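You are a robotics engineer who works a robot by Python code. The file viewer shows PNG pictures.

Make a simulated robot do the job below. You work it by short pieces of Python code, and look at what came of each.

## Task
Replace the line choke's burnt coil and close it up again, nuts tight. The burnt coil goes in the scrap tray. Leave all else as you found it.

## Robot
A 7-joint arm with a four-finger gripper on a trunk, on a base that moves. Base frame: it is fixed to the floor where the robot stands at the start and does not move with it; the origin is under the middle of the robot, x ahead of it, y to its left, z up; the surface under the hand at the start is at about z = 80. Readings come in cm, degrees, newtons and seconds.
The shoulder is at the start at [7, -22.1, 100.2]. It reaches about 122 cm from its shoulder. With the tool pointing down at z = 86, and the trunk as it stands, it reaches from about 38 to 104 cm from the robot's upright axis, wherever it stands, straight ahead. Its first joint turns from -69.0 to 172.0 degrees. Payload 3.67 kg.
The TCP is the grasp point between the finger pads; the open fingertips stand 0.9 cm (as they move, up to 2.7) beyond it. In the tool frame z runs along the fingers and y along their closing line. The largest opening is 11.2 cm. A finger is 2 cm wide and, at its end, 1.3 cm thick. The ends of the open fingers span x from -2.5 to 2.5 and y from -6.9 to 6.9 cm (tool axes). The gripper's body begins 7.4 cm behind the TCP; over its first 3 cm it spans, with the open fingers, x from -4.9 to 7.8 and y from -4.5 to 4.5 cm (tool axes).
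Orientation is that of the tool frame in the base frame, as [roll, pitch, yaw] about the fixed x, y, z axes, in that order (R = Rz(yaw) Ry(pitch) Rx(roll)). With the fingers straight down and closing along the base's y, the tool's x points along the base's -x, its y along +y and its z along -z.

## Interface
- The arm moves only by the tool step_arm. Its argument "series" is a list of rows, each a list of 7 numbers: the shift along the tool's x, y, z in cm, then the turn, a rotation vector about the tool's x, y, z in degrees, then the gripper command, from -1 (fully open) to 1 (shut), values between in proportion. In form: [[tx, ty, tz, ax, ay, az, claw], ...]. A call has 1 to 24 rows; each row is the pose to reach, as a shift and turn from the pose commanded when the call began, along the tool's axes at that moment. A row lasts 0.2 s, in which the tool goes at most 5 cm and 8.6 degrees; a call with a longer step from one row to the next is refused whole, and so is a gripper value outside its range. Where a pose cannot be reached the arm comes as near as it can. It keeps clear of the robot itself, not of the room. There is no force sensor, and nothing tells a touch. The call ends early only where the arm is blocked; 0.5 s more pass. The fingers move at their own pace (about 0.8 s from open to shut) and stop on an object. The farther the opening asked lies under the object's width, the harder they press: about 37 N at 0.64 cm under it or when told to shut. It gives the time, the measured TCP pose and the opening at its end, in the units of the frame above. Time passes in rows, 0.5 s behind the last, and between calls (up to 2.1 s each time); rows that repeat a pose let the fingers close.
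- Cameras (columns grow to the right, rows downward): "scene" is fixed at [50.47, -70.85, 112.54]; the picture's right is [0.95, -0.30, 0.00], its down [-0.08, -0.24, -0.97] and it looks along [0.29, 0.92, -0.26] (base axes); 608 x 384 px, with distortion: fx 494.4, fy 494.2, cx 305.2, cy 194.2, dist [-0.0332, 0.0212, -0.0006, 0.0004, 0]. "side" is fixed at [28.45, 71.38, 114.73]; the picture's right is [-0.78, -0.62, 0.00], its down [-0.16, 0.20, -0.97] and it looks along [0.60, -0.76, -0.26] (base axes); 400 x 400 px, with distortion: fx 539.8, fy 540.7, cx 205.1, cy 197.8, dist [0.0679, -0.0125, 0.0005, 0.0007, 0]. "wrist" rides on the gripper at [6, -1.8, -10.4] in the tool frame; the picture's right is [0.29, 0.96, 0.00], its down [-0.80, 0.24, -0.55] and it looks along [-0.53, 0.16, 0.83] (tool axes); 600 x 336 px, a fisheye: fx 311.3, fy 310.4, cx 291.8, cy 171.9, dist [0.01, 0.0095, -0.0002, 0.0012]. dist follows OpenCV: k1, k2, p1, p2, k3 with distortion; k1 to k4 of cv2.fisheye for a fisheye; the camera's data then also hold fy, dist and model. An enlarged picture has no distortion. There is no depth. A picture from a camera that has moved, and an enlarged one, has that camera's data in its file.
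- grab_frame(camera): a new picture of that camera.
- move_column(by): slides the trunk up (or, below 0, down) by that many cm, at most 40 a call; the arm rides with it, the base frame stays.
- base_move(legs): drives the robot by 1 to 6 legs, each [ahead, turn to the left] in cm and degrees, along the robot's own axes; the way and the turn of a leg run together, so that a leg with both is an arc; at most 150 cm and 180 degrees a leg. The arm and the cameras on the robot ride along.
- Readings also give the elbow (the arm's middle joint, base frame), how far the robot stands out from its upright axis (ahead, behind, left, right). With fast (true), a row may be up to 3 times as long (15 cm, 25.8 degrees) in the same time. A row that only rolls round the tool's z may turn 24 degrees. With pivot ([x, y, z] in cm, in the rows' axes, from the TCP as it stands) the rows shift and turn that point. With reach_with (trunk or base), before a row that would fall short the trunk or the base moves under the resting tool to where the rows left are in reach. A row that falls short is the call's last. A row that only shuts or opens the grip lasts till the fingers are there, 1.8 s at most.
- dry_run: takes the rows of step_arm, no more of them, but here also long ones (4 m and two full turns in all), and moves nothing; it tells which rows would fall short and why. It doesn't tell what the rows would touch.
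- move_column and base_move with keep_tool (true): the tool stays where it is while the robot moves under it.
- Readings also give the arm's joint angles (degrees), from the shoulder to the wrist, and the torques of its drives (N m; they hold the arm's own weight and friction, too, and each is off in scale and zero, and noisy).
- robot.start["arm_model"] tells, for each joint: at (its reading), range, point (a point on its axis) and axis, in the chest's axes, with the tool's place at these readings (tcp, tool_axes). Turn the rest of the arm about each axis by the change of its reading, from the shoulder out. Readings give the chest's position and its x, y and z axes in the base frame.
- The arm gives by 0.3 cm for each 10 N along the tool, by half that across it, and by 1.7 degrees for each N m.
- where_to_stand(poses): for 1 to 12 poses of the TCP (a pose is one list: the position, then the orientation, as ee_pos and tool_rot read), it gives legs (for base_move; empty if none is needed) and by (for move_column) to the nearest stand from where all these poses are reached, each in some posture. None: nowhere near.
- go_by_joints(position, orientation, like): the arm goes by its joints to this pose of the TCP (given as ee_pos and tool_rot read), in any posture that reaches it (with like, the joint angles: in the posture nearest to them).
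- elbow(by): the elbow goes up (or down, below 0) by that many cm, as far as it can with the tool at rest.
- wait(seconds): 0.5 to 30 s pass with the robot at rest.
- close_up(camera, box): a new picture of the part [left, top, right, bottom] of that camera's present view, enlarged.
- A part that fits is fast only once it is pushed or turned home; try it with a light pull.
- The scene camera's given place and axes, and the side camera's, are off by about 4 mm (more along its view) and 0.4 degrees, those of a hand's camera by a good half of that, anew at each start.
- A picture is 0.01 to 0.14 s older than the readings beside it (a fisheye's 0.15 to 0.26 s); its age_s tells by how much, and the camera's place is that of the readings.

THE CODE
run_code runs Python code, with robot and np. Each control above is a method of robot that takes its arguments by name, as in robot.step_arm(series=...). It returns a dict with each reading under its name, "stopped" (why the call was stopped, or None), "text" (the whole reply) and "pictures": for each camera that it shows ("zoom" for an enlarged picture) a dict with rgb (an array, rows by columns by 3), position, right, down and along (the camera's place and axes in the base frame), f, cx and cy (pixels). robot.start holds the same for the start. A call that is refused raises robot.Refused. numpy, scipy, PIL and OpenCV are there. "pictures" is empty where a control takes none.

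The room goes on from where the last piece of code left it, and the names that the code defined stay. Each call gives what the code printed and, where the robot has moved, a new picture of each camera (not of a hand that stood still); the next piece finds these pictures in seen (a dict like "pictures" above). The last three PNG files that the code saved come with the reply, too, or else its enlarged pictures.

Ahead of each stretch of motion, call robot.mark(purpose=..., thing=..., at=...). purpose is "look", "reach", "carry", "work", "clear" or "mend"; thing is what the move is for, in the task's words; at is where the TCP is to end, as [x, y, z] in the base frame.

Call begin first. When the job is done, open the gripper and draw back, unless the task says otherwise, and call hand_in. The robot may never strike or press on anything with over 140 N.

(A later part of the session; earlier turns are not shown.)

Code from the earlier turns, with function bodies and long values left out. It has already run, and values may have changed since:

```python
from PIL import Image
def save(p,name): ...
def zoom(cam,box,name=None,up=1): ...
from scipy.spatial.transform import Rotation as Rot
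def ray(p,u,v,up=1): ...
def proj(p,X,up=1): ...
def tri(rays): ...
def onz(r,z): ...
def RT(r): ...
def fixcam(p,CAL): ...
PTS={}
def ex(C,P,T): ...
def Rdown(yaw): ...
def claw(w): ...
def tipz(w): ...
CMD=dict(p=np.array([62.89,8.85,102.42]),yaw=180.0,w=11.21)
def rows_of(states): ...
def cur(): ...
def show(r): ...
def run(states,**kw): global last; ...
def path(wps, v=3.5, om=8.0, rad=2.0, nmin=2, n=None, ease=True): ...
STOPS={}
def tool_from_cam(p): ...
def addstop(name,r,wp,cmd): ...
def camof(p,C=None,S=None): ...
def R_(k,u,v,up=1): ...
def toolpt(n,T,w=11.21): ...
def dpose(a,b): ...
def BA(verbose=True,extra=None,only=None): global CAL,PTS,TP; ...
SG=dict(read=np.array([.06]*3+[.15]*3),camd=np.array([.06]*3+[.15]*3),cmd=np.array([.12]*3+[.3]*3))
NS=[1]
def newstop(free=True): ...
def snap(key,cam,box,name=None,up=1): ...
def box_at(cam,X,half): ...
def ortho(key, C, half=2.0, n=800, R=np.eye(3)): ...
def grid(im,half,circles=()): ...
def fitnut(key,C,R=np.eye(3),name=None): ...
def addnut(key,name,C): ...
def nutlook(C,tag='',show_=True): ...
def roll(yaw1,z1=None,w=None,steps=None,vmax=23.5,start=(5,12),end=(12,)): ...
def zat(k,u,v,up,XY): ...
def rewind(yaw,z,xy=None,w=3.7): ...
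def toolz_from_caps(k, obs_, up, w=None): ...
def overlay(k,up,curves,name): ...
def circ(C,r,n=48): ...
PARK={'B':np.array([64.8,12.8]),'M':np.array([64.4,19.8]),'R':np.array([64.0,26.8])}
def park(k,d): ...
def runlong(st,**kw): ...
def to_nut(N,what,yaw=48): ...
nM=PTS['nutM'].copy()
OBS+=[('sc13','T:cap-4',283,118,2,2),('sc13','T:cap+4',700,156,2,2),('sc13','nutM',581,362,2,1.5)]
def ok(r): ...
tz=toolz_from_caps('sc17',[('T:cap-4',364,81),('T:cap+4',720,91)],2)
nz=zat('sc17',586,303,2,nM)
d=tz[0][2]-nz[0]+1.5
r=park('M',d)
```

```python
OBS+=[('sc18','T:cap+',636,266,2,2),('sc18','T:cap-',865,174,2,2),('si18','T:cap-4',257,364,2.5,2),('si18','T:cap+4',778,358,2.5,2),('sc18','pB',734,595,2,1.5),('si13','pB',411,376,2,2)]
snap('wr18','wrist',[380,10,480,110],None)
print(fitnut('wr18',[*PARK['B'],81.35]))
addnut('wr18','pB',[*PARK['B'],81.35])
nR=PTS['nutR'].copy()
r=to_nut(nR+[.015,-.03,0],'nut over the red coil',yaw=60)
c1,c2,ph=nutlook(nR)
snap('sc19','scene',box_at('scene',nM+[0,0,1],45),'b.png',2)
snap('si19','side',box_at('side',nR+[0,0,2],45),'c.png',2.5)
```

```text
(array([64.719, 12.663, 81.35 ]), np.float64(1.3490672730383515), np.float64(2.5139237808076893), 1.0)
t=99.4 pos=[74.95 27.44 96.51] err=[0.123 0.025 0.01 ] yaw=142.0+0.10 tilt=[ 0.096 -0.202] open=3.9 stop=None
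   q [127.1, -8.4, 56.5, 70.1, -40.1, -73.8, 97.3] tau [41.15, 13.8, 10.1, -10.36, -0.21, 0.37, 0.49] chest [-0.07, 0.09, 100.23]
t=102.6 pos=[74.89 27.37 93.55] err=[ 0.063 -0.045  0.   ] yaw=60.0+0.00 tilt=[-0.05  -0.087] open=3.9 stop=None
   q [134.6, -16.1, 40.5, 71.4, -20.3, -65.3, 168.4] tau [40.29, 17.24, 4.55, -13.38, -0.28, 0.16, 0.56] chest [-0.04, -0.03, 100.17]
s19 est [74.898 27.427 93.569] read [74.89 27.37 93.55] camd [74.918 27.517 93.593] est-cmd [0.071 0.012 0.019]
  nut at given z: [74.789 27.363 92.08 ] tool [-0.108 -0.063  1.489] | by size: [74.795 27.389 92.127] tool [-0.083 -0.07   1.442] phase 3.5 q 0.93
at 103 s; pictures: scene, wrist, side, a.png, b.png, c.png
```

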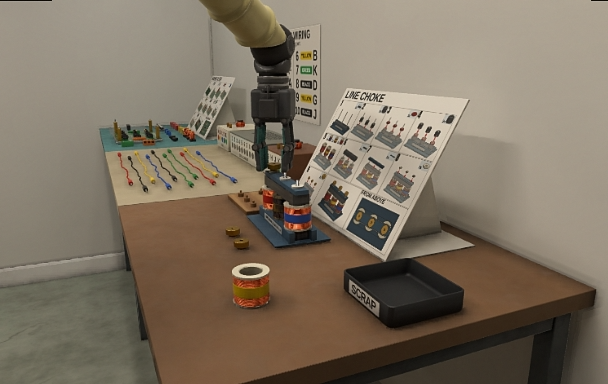

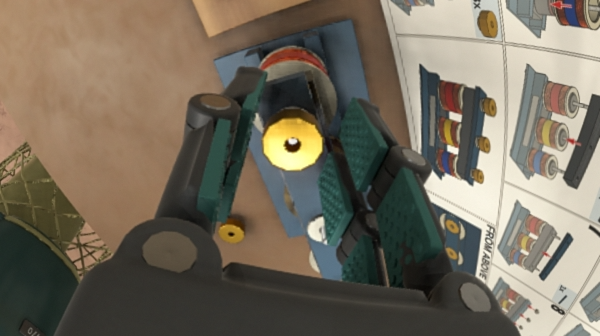

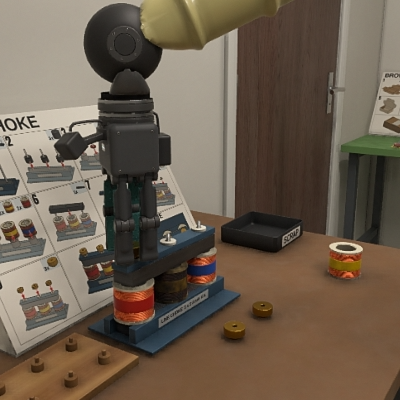

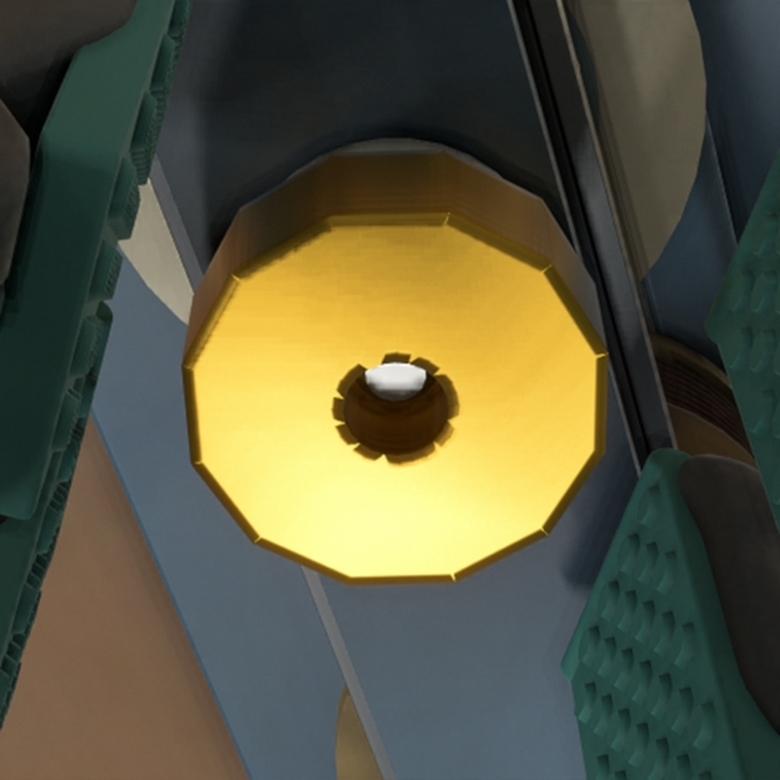

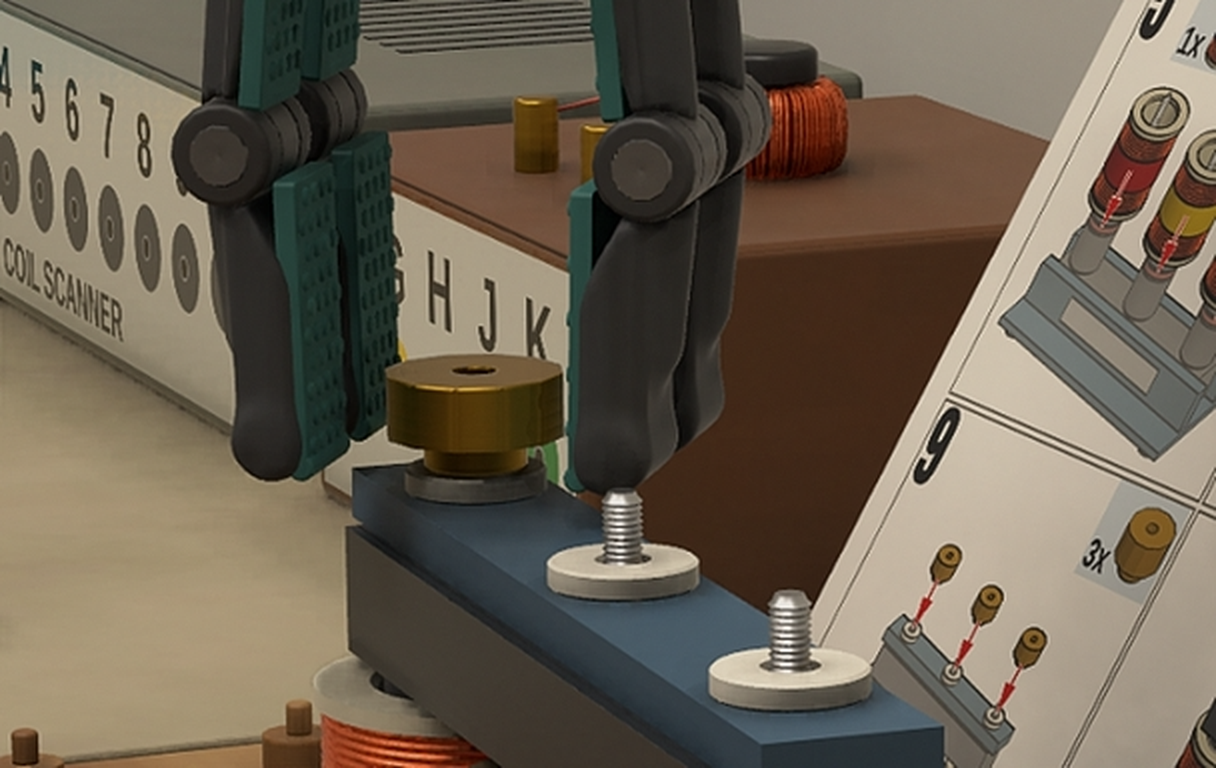

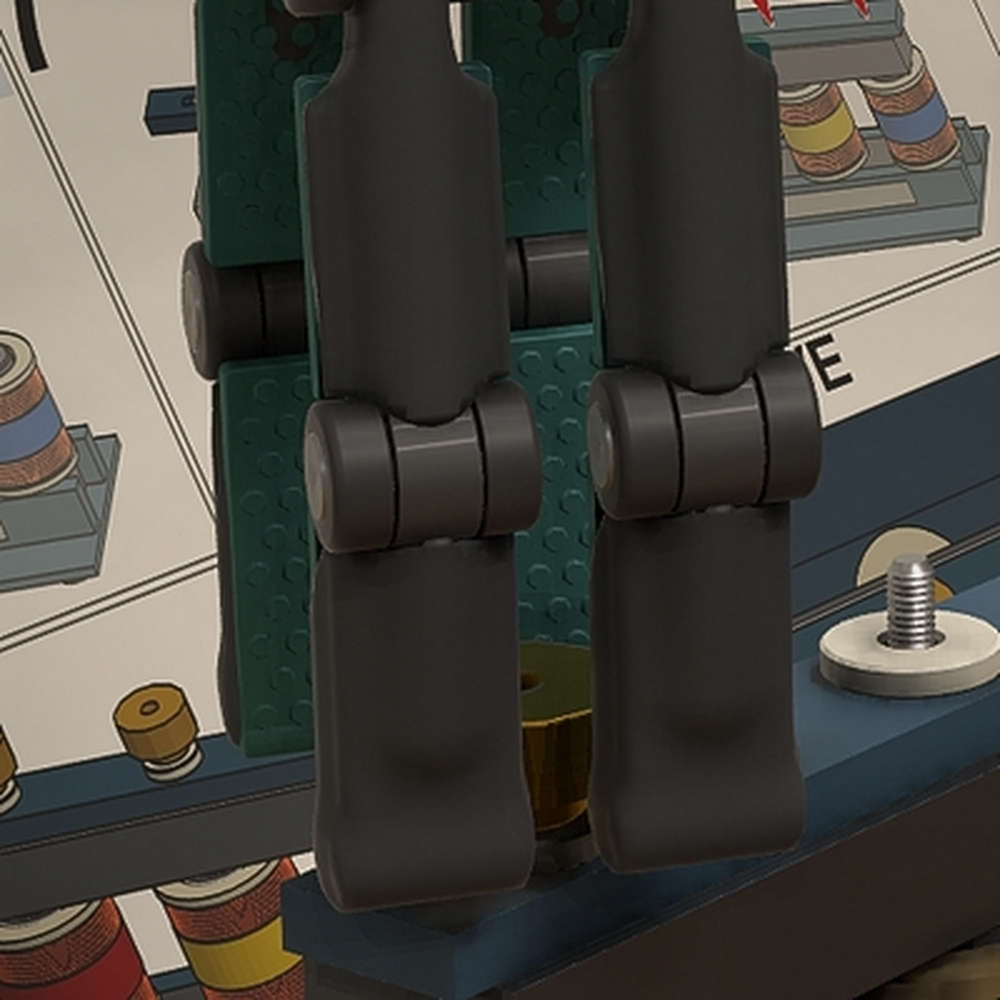

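```python
addnut('ws19','nutR',nR); OBS+=[('sc19','T:cap-4',218,155,2,2),('sc19','T:cap+4',641,169,2,2),('sc19','nutR',474,370,2,1.5),('sc19','rodB',790,593,2,1.5),('sc19','rodM',621,491,2,1.5),('si19','rodM',910,560,2.5,2)]
snap('wr19b','wrist',[200,10,380,100],None); snap('wr19c','wrist',[200,200,270,270],None)
robot.mark(purpose='work',thing='nut over the red coil',at=[74.78,27.38,93.65])
g=[74.78,27.38,93.53,60]
ok(run([[*g,3.3],[*g,0]]))
c1,c2,ph=nutlook(nR)
st=roll(426,z1=93.67,start=(3,7,14),end=(12,4))
d=robot.dry_run(series=rows_of(st)); print(d['text'])
R,t=STOPS[f's{NS[0]}']['est']
if abs((R.T@(c1-t))[0])<.09:
    ok(run(st)); print(last['elbow'])
```

```text
t=103.5 pos=[74.74 27.45 93.55] err=[-0.04  0.07  0.02] yaw=60.0+0.20 tilt=[-0.05  -0.087] open=2.51 stop=None
   q [134.6, -16.1, 40.5, 71.6, -20.3, -65.2, 168.3] tau [38.56, 17.68, 4.62, -13.95, -0.1, 0.58, 0.49] chest [-0.04, -0.04, 100.17]
s20 est [74.749 27.441 93.505] read [74.74 27.45 93.55] camd [74.763 27.433 93.435] est-cmd [-0.031  0.061 -0.025]
  nut at given z: [74.762 27.451 92.08 ] tool [0.017 0.007 1.425] | by size: [74.759 27.437 92.055] tool [0.004 0.011 1.45 ] phase 3.6 q 0.73
every row is in reach
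t=107.8 pos=[74.89 27.36 93.7 ] err=[ 0.11 -0.02  0.03] yaw=426.0+0.40 tilt=[-0.04  -0.092] open=2.51 stop=None
   q [101.1, -1.3, 92.5, 71.6, -80.1, -95.7, -172.8] tau [48.99, 3.95, 17.92, -1.55, -0.81, 0.94, 0.64] chest [0.02, 0.04, 100.3]
[58.26, -17.29, 110.41]
at 108 s; pictures: scene, wrist, side, a.png
```

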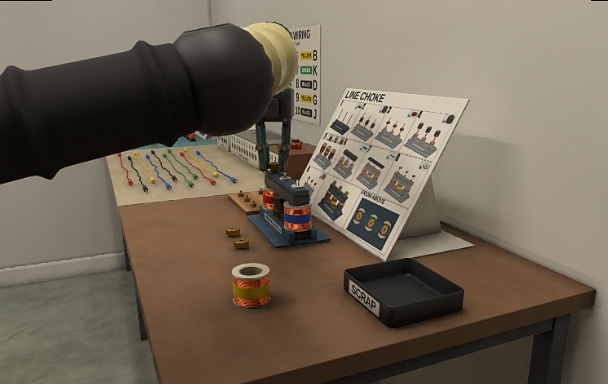

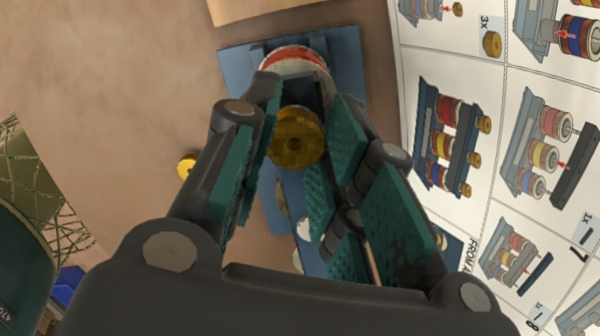

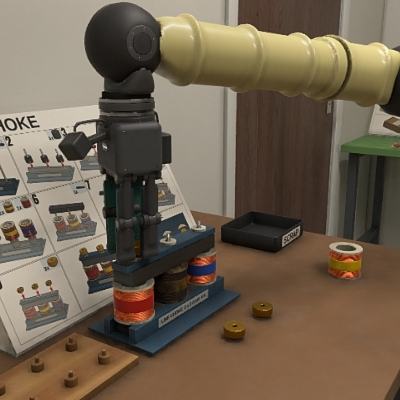

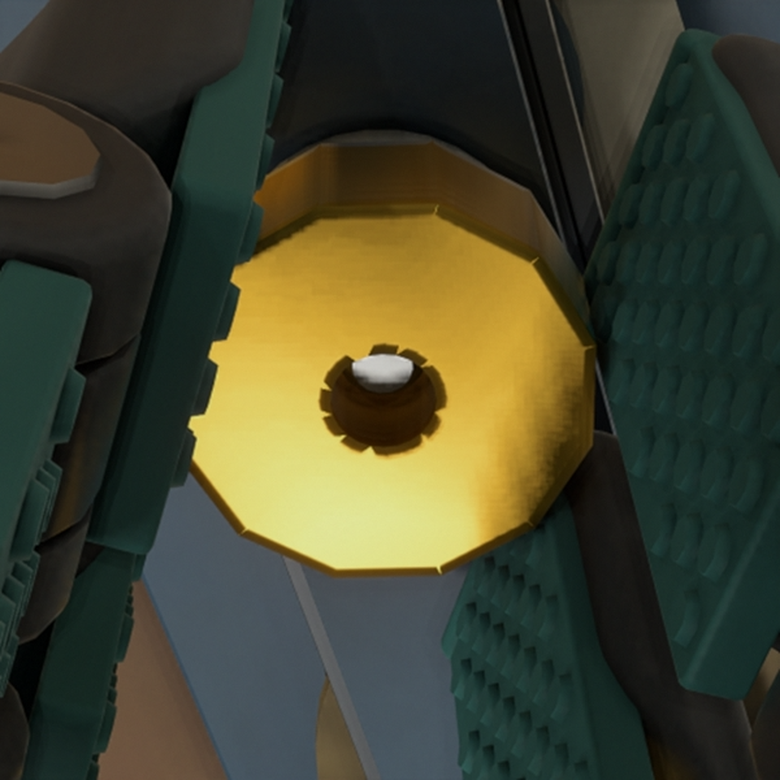

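```python
ok(rewind(62,93.63,xy=[74.80,27.39]))
ok(run(roll(423,z1=93.77,start=(10,),end=(12,4))))
ok(rewind(62,93.73))
ok(run(roll(423,z1=93.87,start=(10,),end=(12,4))))
ok(rewind(62,93.83))
ok(run(roll(427,z1=94.22,start=(10,),end=(12,4))))
s=newstop(False)
snap('sc21','scene',box_at('scene',nM+[0,0,1],45),'b.png',2)
snap('si21','side',box_at('side',nR+[0,0,2],45),'c.png',2.5)
```

```text
t=113.0 pos=[75.02 27.46 93.69] err=[0.22 0.07 0.06] yaw=62.0+0.10 tilt=[-0.182 -0.13 ] open=2.53 stop=None
   q [130.5, -12.2, 47.7, 71.4, -30.5, -67.9, 172.3] tau [41.73, 16.09, 8.21, -13.25, -0.19, 0.66, 0.59] chest [-0.02, 0.09, 100.2]
t=117.0 pos=[74.74 27.57 93.85] err=[-0.06  0.18  0.08] yaw=423.0+0.00 tilt=[0.091 0.178] open=2.53 stop=None
   q [103.1, -1.2, 89.8, 71.7, -77.4, -93.4, -169.8] tau [48.03, 2.59, 18.03, -0.99, 0.22, 0.19, 0.46] chest [-0.03, -0.03, 100.34]
t=121.9 pos=[74.76 27.59 93.86] err=[-0.04  0.2   0.13] yaw=62.0+0.30 tilt=[-0.177  0.093] open=2.53 stop=None
   q [130.5, -12.0, 48.0, 71.3, -30.8, -68.1, 172.3] tau [40.4, 16.72, 7.27, -13.07, -0.59, 0.39, 0.7] chest [-0.03, 0.08, 100.14]
t=126.0 pos=[74.87 27.46 93.62] err=[ 0.07  0.07 -0.25] yaw=423.0+0.30 tilt=[0.045 0.313] open=2.53 stop=None
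   q [103.4, -1.2, 89.7, 71.4, -77.0, -93.5, -170.3] tau [45.67, 4.13, 15.22, -2.09, -0.6, 0.27, 0.54] chest [-0.02, 0.08, 100.09]
t=130.9 pos=[74.92 27.4  93.92] err=[0.12 0.01 0.09] yaw=62.0+0.10 tilt=[-0.094 -0.177] open=2.53 stop=None
   q [130.6, -12.0, 48.0, 71.3, -30.8, -68.2, 172.4] tau [41.97, 16.79, 6.26, -12.64, -0.61, 0.18, 0.41] chest [0.02, -0.08, 100.08]
t=135.2 pos=[74.94 27.31 94.15] err=[ 0.14 -0.08 -0.07] yaw=427.0-0.20 tilt=[-0.  0.] open=2.53 stop=None
   q [92.1, -3.0, 107.0, 71.2, -93.5, -106.6, -172.7] tau [49.43, 1.73, 15.14, 1.52, -0.93, -0.11, 0.67] chest [0.08, 0.03, 99.88]
s21 est [74.954 27.368 94.148] read [74.94 27.31 94.15] camd [74.99  27.462 94.139] est-cmd [ 0.154 -0.022 -0.072]
at 135 s; pictures: scene, wrist, side, b.png, c.png
```

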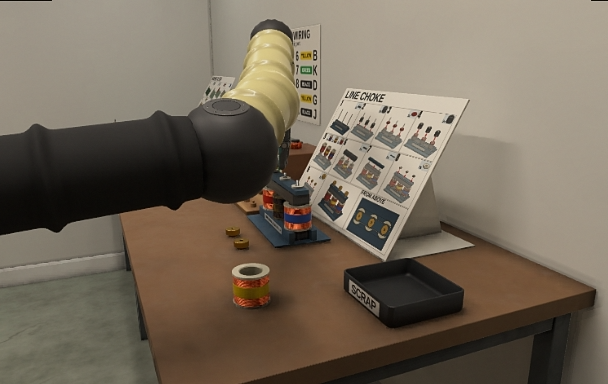

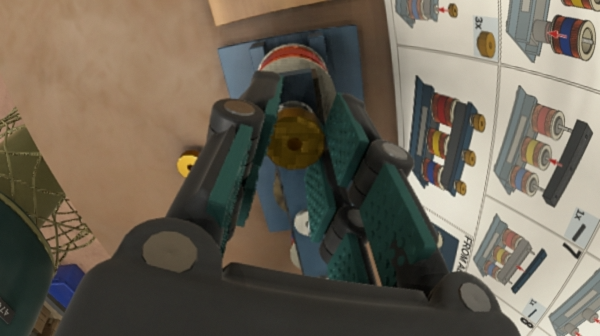

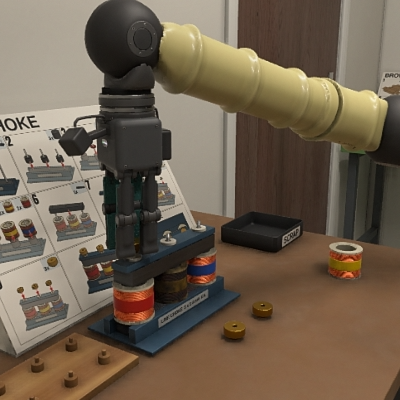

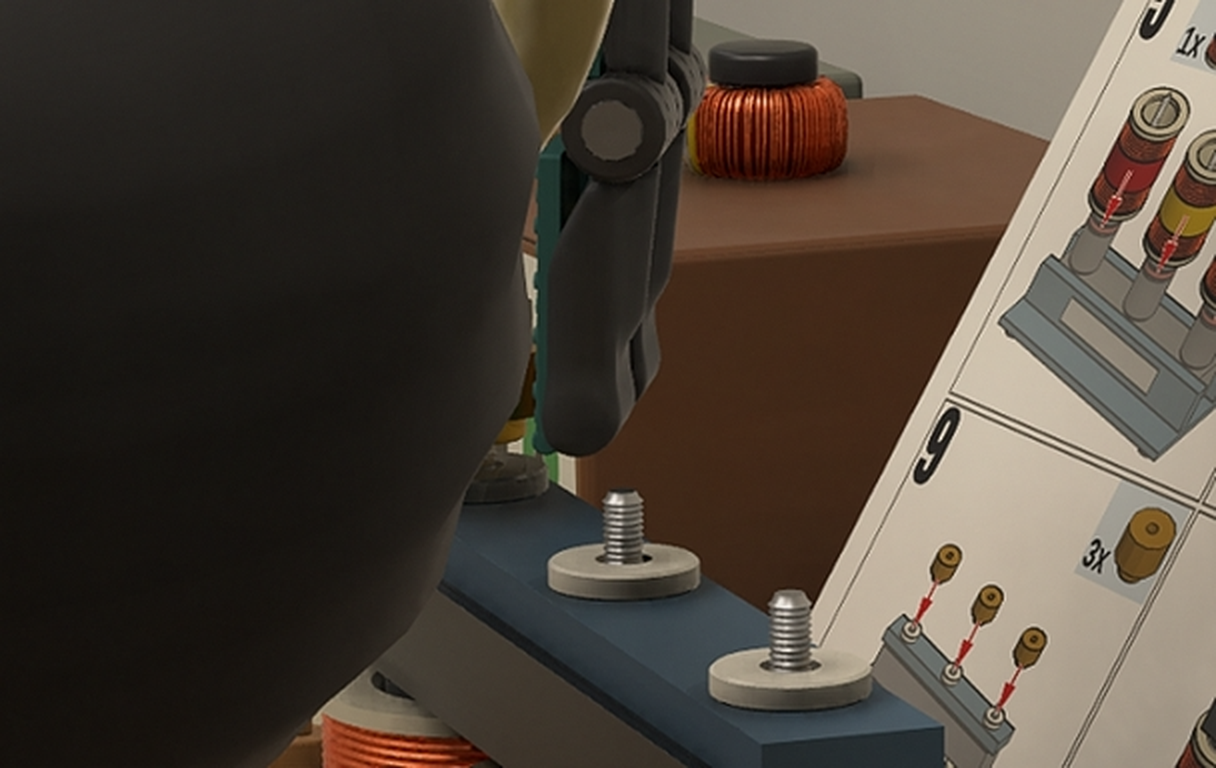

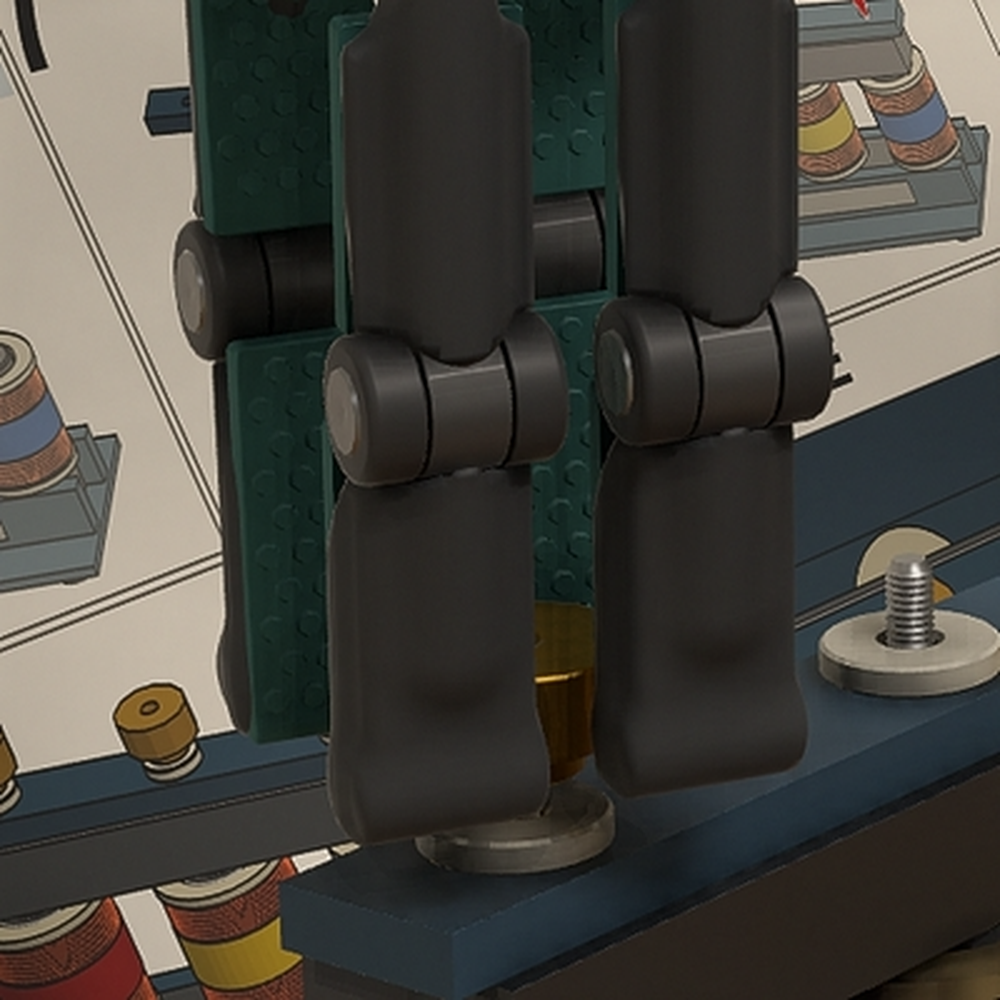

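```python
print(last['elbow'])
robot.mark(purpose='carry',thing='nut',at=[64.0,26.8,82.8])
c=cur(); r=ok(run([[c[0],c[1],94.35,425,0],[c[0],c[1],94.48,422,0]])); print(r['elbow'])
s=newstop(False)
snap('si22','side',box_at('side',nR+[0,0,2],45),'c.png',2.5)
```

```text
[58.42, -15.84, 102.86]
t=136.0 pos=[74.84 27.45 94.4 ] err=[ 0.04  0.06 -0.08] yaw=422.0+0.10 tilt=[-0.005 -0.224] open=2.53 stop=None
   q [94.4, -2.6, 103.7, 71.1, -90.3, -104.3, -168.0] tau [48.0, 0.67, 16.73, 3.4, 0.05, 0.38, 0.55] chest [0.03, 0.11, 99.98]
[58.62, -16.44, 105.16]
s22 est [74.862 27.506 94.365] read [74.84 27.45 94.4 ] camd [74.909 27.606 94.303] est-cmd [ 0.062  0.116 -0.115]
at 136 s; pictures: scene, wrist, side, c.png
```

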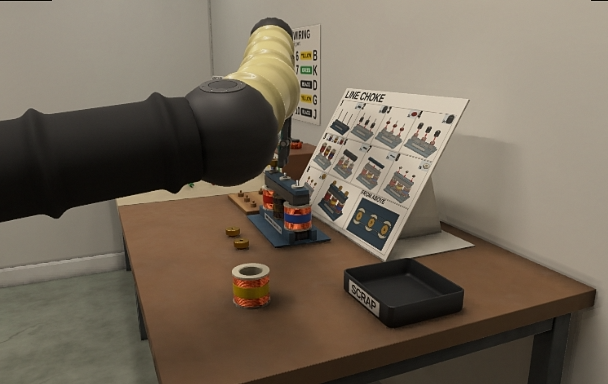

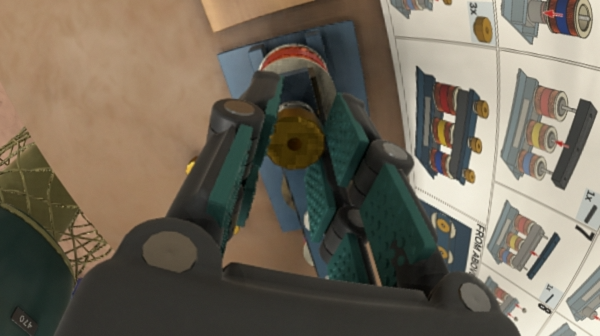

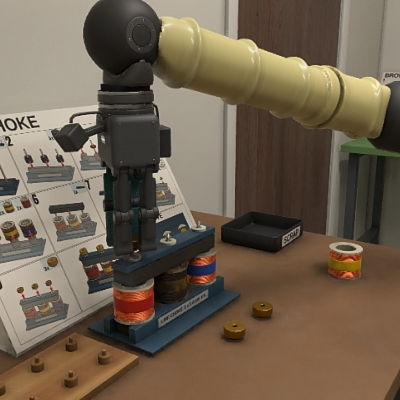

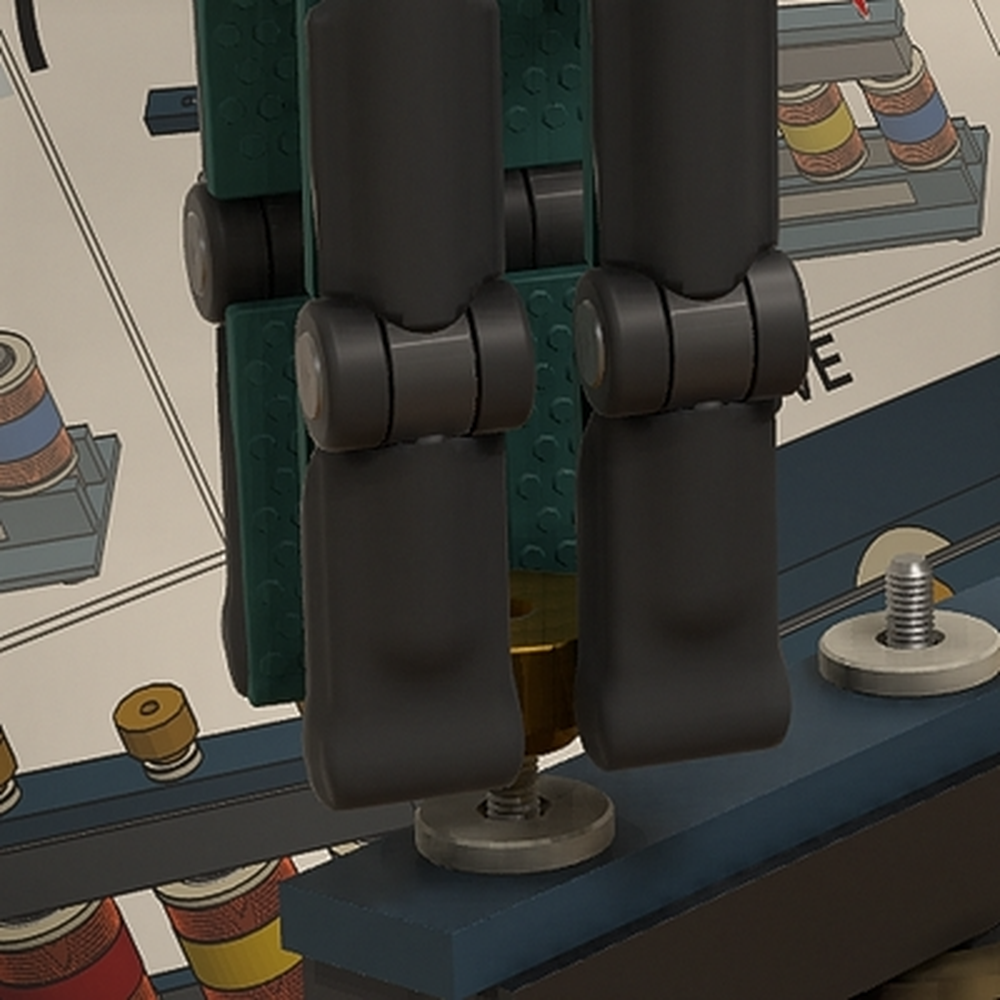

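```python
r=ok(park('R',2.96)); print(r['elbow'])
s=newstop()
snap('sc23','scene',box_at('scene',nM+[0,0,-2],50),'a.png',2)
snap('si23','side',box_at('side',[*PARK['R'],82],45),'b.png',2.5)
snap('si23b','side',box_at('side',nM+[0,0,-2],55),'c.png',3)
```

```text
18
t=139.9 pos=[64.12 26.72 82.89] err=[ 0.12 -0.08  0.03] yaw=310.0+0.00 tilt=[-0.282  0.025] open=2.53 stop=None
   q [100.1, 2.5, 84.0, 90.9, -79.7, -84.3, -42.7] tau [44.26, 3.07, 18.23, -0.59, -0.25, 0.18, 0.36] chest [0.03, 0.01, 100.25]
[58.41, -20.82, 109.1]
s23 est [64.126 26.745 82.853] read [64.12 26.72 82.89] camd [64.148 26.769 82.787] est-cmd [ 0.126 -0.055 -0.007]
at 140 s; pictures: scene, wrist, side, a.png, b.png, c.png
```

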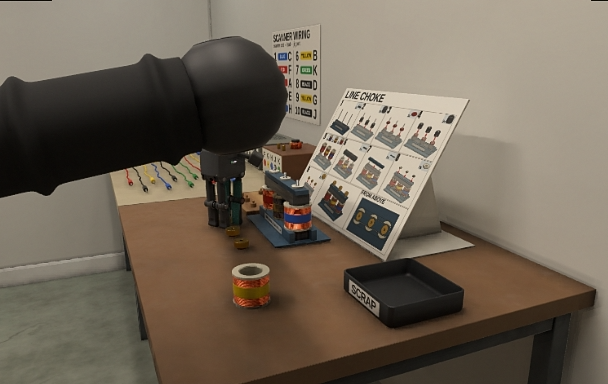

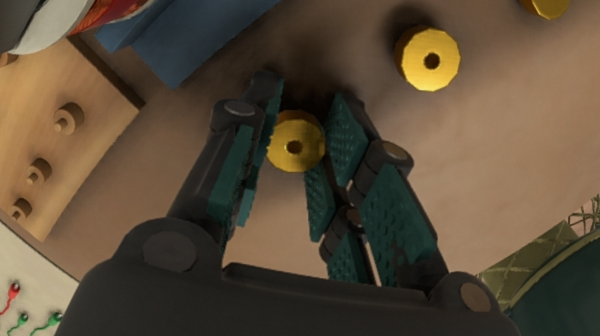

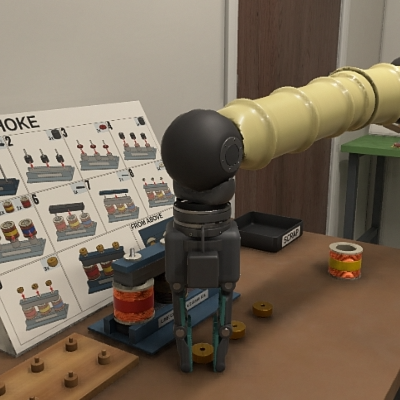

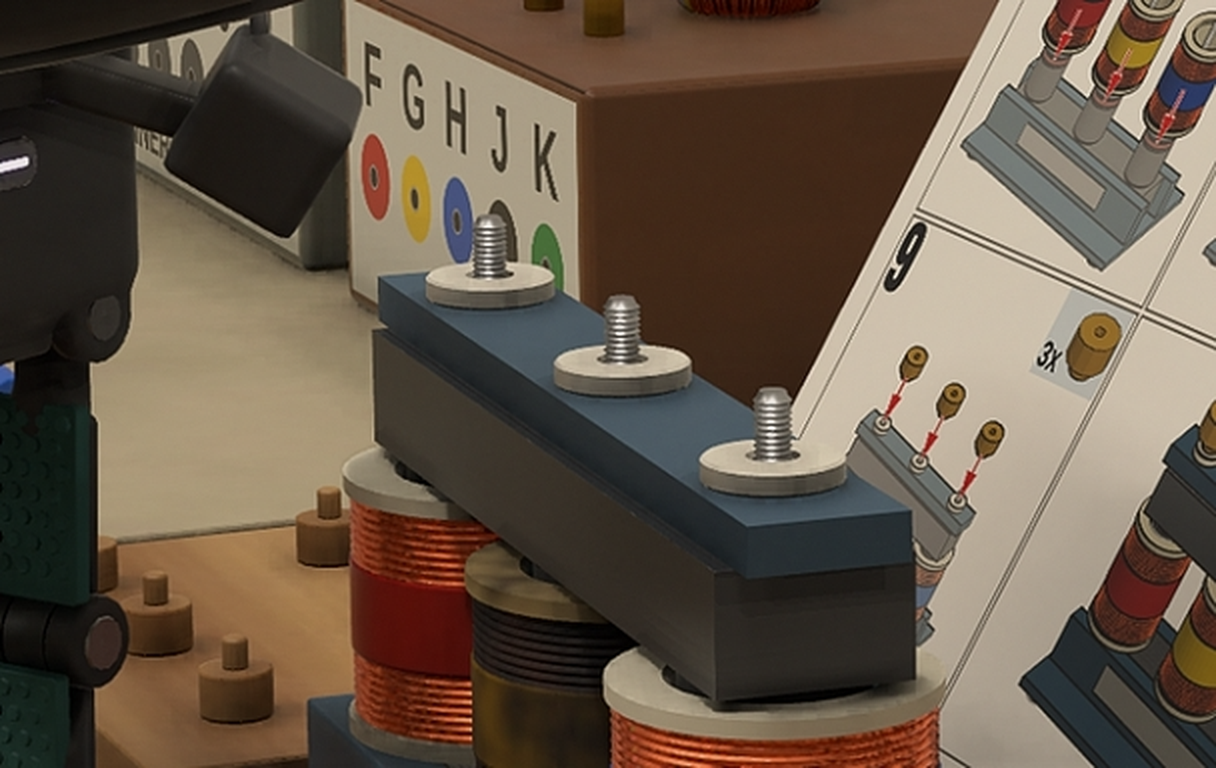

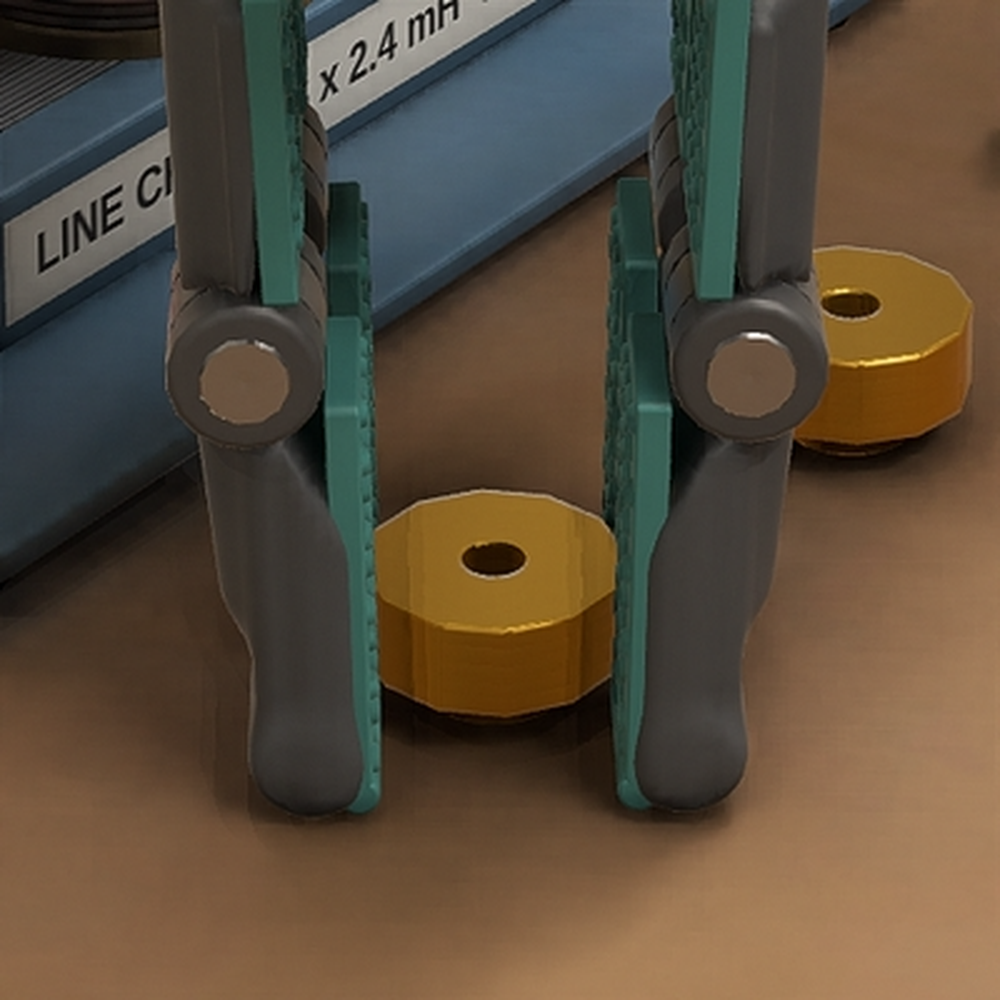

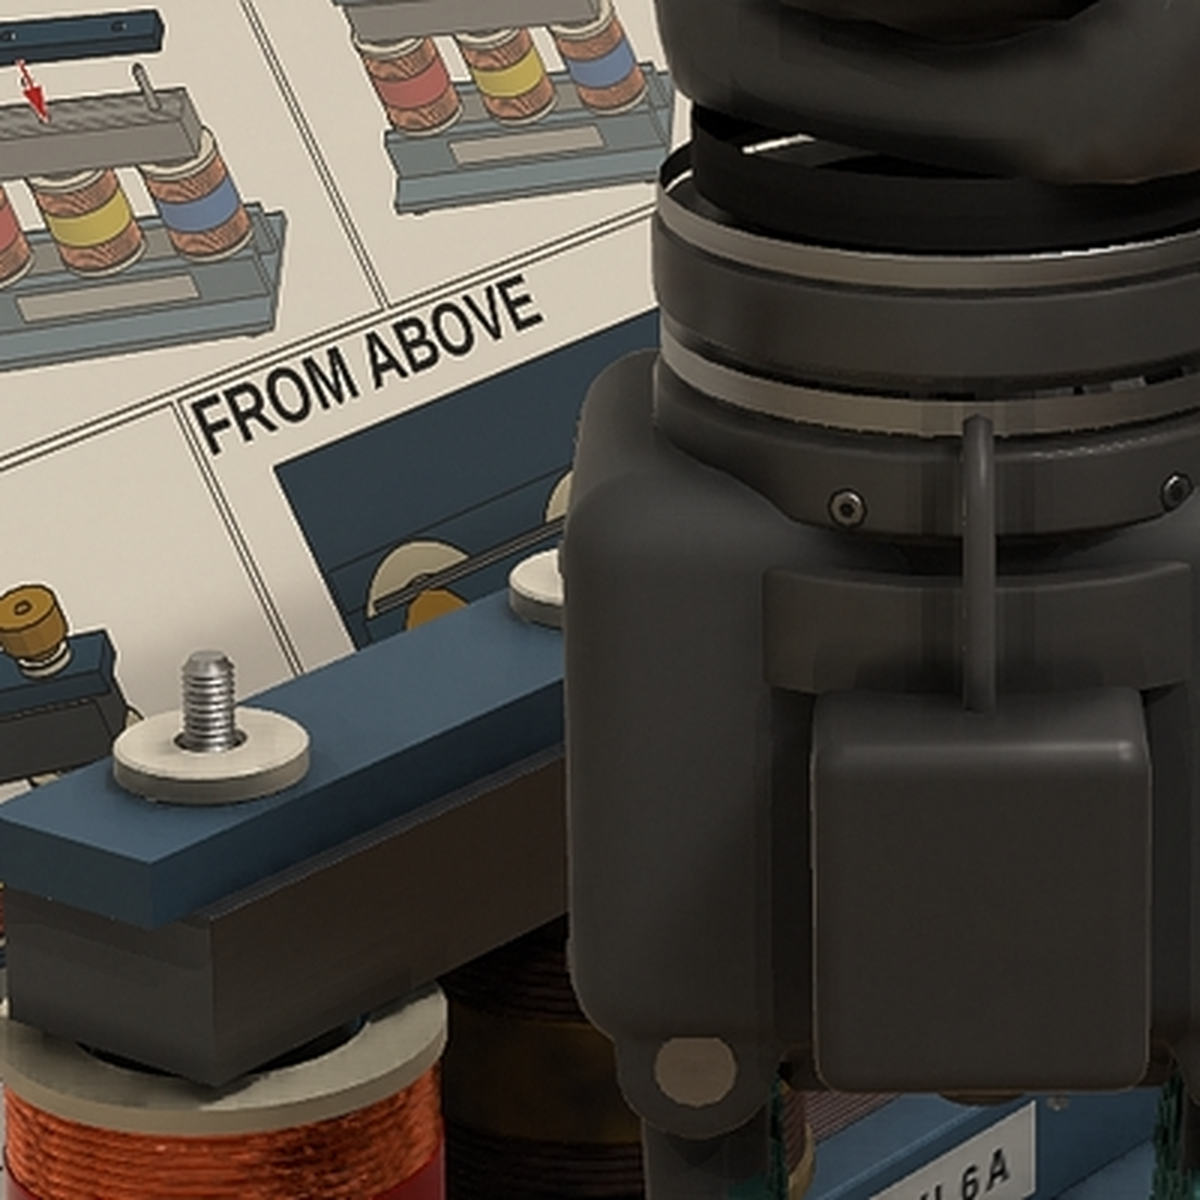

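```python
OBS+=[('si23','T:cap-4',244,382,2.5,2),('si23','T:cap+4',750,376,2.5,2),('si23','pM',850,303,2.5,2),('sc23','rodB',773,391,2,1.5),('sc23','rodM',622,298,2,1.5),('sc23','rodR',490,217,2,1.5),('si23b','rodR',208,654,3,2),('si23b','pl_b',274,467,3,2)]
snap('wr23','wrist',[380,10,480,110],None); addnut('wr23','pM',[*PARK['M'],81.35])
def ex(C,P,T):
    e=[(P['nutB'][2]-P['nutR'][2])/.02,(P['nutM'][2]-P['nutR'][2])/.02,(P['bar_fB'][2]-P['bar_fR'][2])/.02,(P['peg_f1'][2]-P['peg_f3'][2])/.02,(P['bar_fB'][2]-P['bar_bB'][2])/.02]
    e+=[(np.linalg.norm(P['nutB']-P['nutR'])-14)/.01]+list((P['nutB']+P['nutR']-2*P['nutM'])/.01)
    return e
SG['read']=np.array([.075]*3+[.15]*3); SG['camd']=np.array([.075]*3+[.15]*3); SG['cmd']=np.array([.08]*3+[.15]*3)
BA(extra=ex,only=['nutB','nutM','nutR','coil','bar_fB','bar_fR','bar_bB','yoke_fB_top','yoke_fB_bot','yoke_fR_top','yoke_fR_bot','pB','pM','rodM','rodR','base_fB','base_fR','rail_fR'])
nB,nM,nR=[PTS[k].copy() for k in('nutB','nutM','nutR')]
ax=(nR-nB); YAW=np.degrees(np.arctan2(ax[1],ax[0])); print(YAW)
```

```text
cost 66.38047847824576 147
{'scene': array([-0.168,  0.269,  0.231, -0.   ,  0.2  ,  0.273]), 'side': array([ 0.319, -0.151,  0.288,  0.085, -0.195, -0.135]), 'wrist': array([-0.161, -0.184, -0.367, -0.183,  0.063,  0.087])}
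{'ca': 2.632, 'cb': 6.901, 'cc': -4.014, 'pa': 2.629, 'pb': 2.776, 'pc': -7.798, 'ty': 5.634, 'tz': 0.895, 'tw': 1.0, 'sp': 1.509}
nutB [75.637 13.395 92.099] [0.022 0.022 0.067]
nutM [75.221 20.381 92.101] [0.021 0.022 0.067]
nutR [74.805 27.369 92.102] [0.025 0.022 0.068]
bar_fB [74.498 10.924 90.184] [0.025 0.028 0.068]
bar_fR [73.366 29.644 90.178] [0.034 0.039 0.069]
bar_bB [77.06  11.091 90.191] [0.026 0.027 0.069]
yoke_fB_top [74.197 11.49  89.382] [0.027 0.03  0.069]
yoke_fB_bot [74.177 11.511 87.391] [0.028 0.032 0.07 ]
yoke_fR_top [73.104 29.014 89.372] [0.034 0.039 0.07 ]
yoke_fR_bot [73.104 29.075 87.349] [0.034 0.039 0.07 ]
base_fR [69.156 30.012 80.526] [0.036 0.049 0.073]
base_fB [70.346 10.119 80.516] [0.049 0.047 0.086]
rail_fR [72.001 29.954 82.553] [0.036 0.05  0.074]
coil [62.343 -7.978 84.486] [0.041 0.051 0.072]
pB [64.786 12.752 81.413] [0.027 0.028 0.069]
rodM [75.228 20.374 91.597] [0.027 0.038 0.069]
pM [64.398 19.901 81.436] [0.037 0.042 0.076]
rodR [74.842 27.332 91.607] [0.033 0.041 0.07 ]
s0 [ 62.902   8.831 102.418] 11.2 
    read-est [-0.012  0.019  0.002  0.002 -0.016 -0.044] 
    camd-est [ 0.019 -0.053  0.003 -0.124  0.027 -0.028] 
    cmd-est [-0.012  0.019  0.002  0.002 -0.016 -0.044]
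s1 [75.793 13.401 96.452] 4.52 
    read-est [ 0.017 -0.021 -0.002  0.04   0.092 -0.022] 
    camd-est [ 0.061  0.08   0.01  -0.084 -0.008  0.034] 
    cmd-est [-0.171 -0.021  0.048  0.213 -0.009  0.078]
s2 [75.483 13.355 93.493] 3.92 
    read-est [-0.103  0.045 -0.033 -0.149  0.096  0.001] 
    camd-est [ 0.042  0.035 -0.079  0.087  0.021  0.102] 
    cmd-est [-0.013  0.024  0.057  0.087 -0.088  0.001]
s12 [64.781 12.739 82.923] 2.45 
    read-est [-0.061  0.111 -0.113 -0.002  0.101 -0.025] 
    camd-est [ 0.254  0.001 -0.081 -0.066 -0.05   0.064] 
    cmd-est [ 0.019  0.061 -0.093 -0.028 -0.122 -0.025]
s13 [75.19  20.49  93.606] 3.94 
    read-est [ 0.07  -0.04   0.054  0.045 -0.003 -0.097] 
    camd-est [ 0.067 -0.041 -0.032  0.04  -0.007  0.087] 
    cmd-est [ 0.034 -0.054 -0.056 -0.164 -0.084  0.002]
s18 [64.476 19.841 82.863] 2.47 
    read-est [-0.076 -0.011 -0.023 -0.025  0.088 -0.009] 
    camd-est [ 0.038 -0.057  0.054 -0.142  0.061  0.01 ] 
    cmd-est [-0.076 -0.041 -0.029  0.104 -0.065 -0.109]
s19 [74.914 27.413 93.535] 3.94 
    read-est [-0.024 -0.043  0.015 -0.055  0.035 -0.027] 
    camd-est [ 0.004  0.103  0.058  0.    -0.032  0.028] 
    cmd-est [-0.087  0.002  0.015  0.032 -0.015 -0.027]
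s23 [64.093 26.796 82.778] 2.47 
    read-est [ 0.027 -0.076  0.112  0.041  0.158 -0.029] 
    camd-est [ 0.055 -0.027  0.009 -0.068  0.005  0.024] 
    cmd-est [-0.093  0.004  0.082  0.016 -0.124 -0.029]
  res ('wr', 'yoke_fB_bot') [-0.02  -0.053]
  res ('wr_fr', 'peg_f3') [0.045 0.03 ]
  res ('wr_fl', 'T:tip-1') [-0.025 -0.06 ]
  res ('si_g0', 'T:tip-1') [-0.012 -0.054]
93.41021316098718
at 140 s; pictures: 174_zoom.png
```

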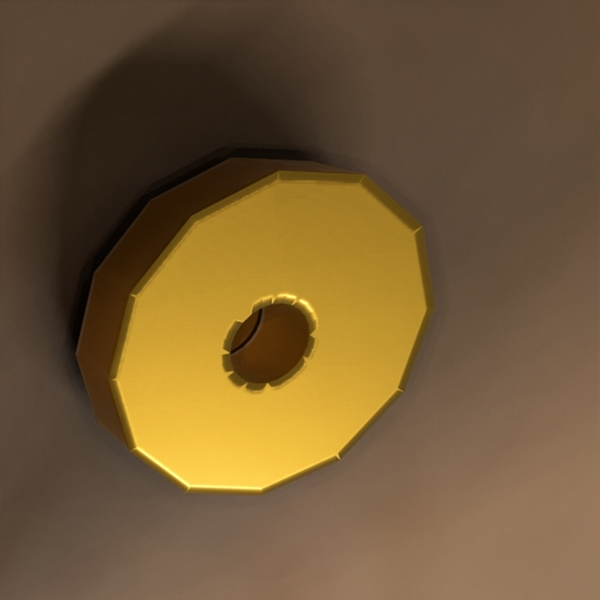

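```python
YW=YAW+180; c=cur()
robot.mark(purpose='reach',thing='yoke with clamp bar and washers',at=[float(nM[0]),float(nM[1]),90.35])
st=[[*c[:4],4.0]]; CMD['w']=4.0
st+=list(path([[c[0],c[1],c[2]+3.5,c[3],4.0],[c[0]+1.5,24.5,97,290,4.6],[nM[0],nM[1],97,YW,4.6],[nM[0],nM[1],93,YW,4.6],[nM[0],nM[1],90.35,YW,4.6]],v=2.0,om=8,rad=3.0,n=21))
st.append(st[-1]); print(np.array(st)[:,:4])
print(robot.dry_run(series=rows_of(st))['text'])
```

```text
[[ 64.     26.8    82.86  310.   ]
 [ 64.     26.8    83.411 310.   ]
 [ 64.     26.8    84.59  310.   ]
 [ 64.063  26.703  86.158 309.155]
 [ 64.21   26.478  87.707 307.199]
 [ 64.406  26.178  89.239 304.588]
 [ 64.621  25.849  90.762 301.726]
 [ 64.835  25.519  92.285 298.863]
 [ 65.05   25.19   93.808 296.   ]
 [ 65.413  24.806  95.283 292.964]
 [ 66.293  24.252  96.437 289.569]
 [ 67.618  23.61   96.95  286.468]
 [ 69.061  22.991  97.    283.922]
 [ 70.509  22.377  97.    281.451]
 [ 71.958  21.764  97.    278.979]
 [ 73.403  21.152  96.927 276.513]
 [ 74.72   20.593  96.332 274.264]
 [ 75.221  20.381  94.912 273.41 ]
 [ 75.221  20.381  93.339 273.41 ]
 [ 75.221  20.381  91.766 273.41 ]
 [ 75.221  20.381  90.743 273.41 ]
 [ 75.221  20.381  90.35  273.41 ]
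 [ 75.221  20.381  90.35  273.41 ]]
every row is in reach
at 140 s; pictures: scene, wrist, side
```

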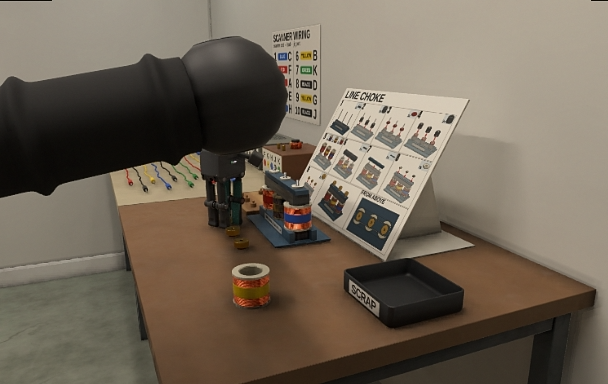

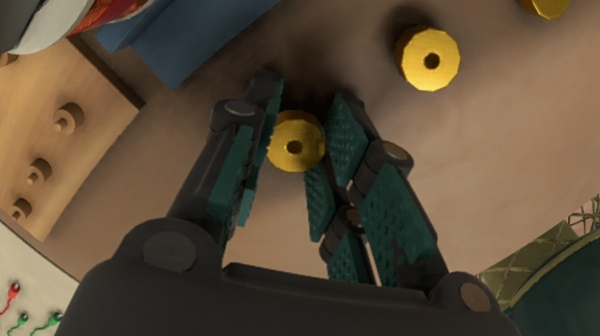

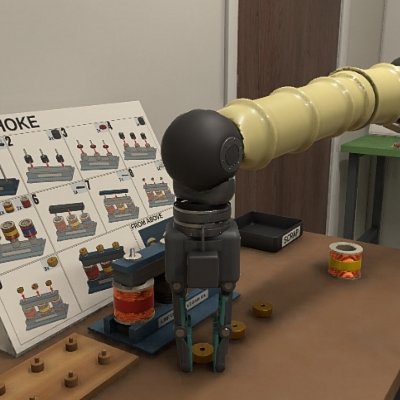

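```python
r=ok(run(st)); print(r['elbow'])
s=newstop()
RY=Rot.from_euler('z',YAW-90,degrees=True).as_matrix()   # x across the choke, y along it
snap('wr24','wrist',[200,0,400,200],'a.png',1.6)
snap('wr24b','wrist',box_at('wrist',[*nM[:2],91],50),None)
Image.fromarray(grid(ortho('wr24b',[*nM[:2],91.6],2,800,RY),2,[.19,.3])).save('b.png')
snap('sc24','scene',box_at('scene',nM+[0,0,-2],50),'c.png',2)
```

```text
t=145.0 pos=[75.33 20.52 90.4 ] err=[0.109 0.139 0.05 ] yaw=273.4-0.01 tilt=[-0.1   -0.006] open=4.61 stop=None
   q [104.9, 6.4, 83.5, 79.9, -74.5, -88.0, -21.0] tau [44.97, 2.93, 16.95, -1.94, -0.3, 0.32, 0.49] chest [0.07, -0.06, 100.19]
[57.33, -24.27, 113.05]
s24 est [75.34  20.445 90.341] read [75.33 20.52 90.4 ] camd [75.36  20.333 90.252] est-cmd [ 0.119  0.064 -0.009]
at 145 s; pictures: scene, wrist, side, a.png, b.png, c.png
```

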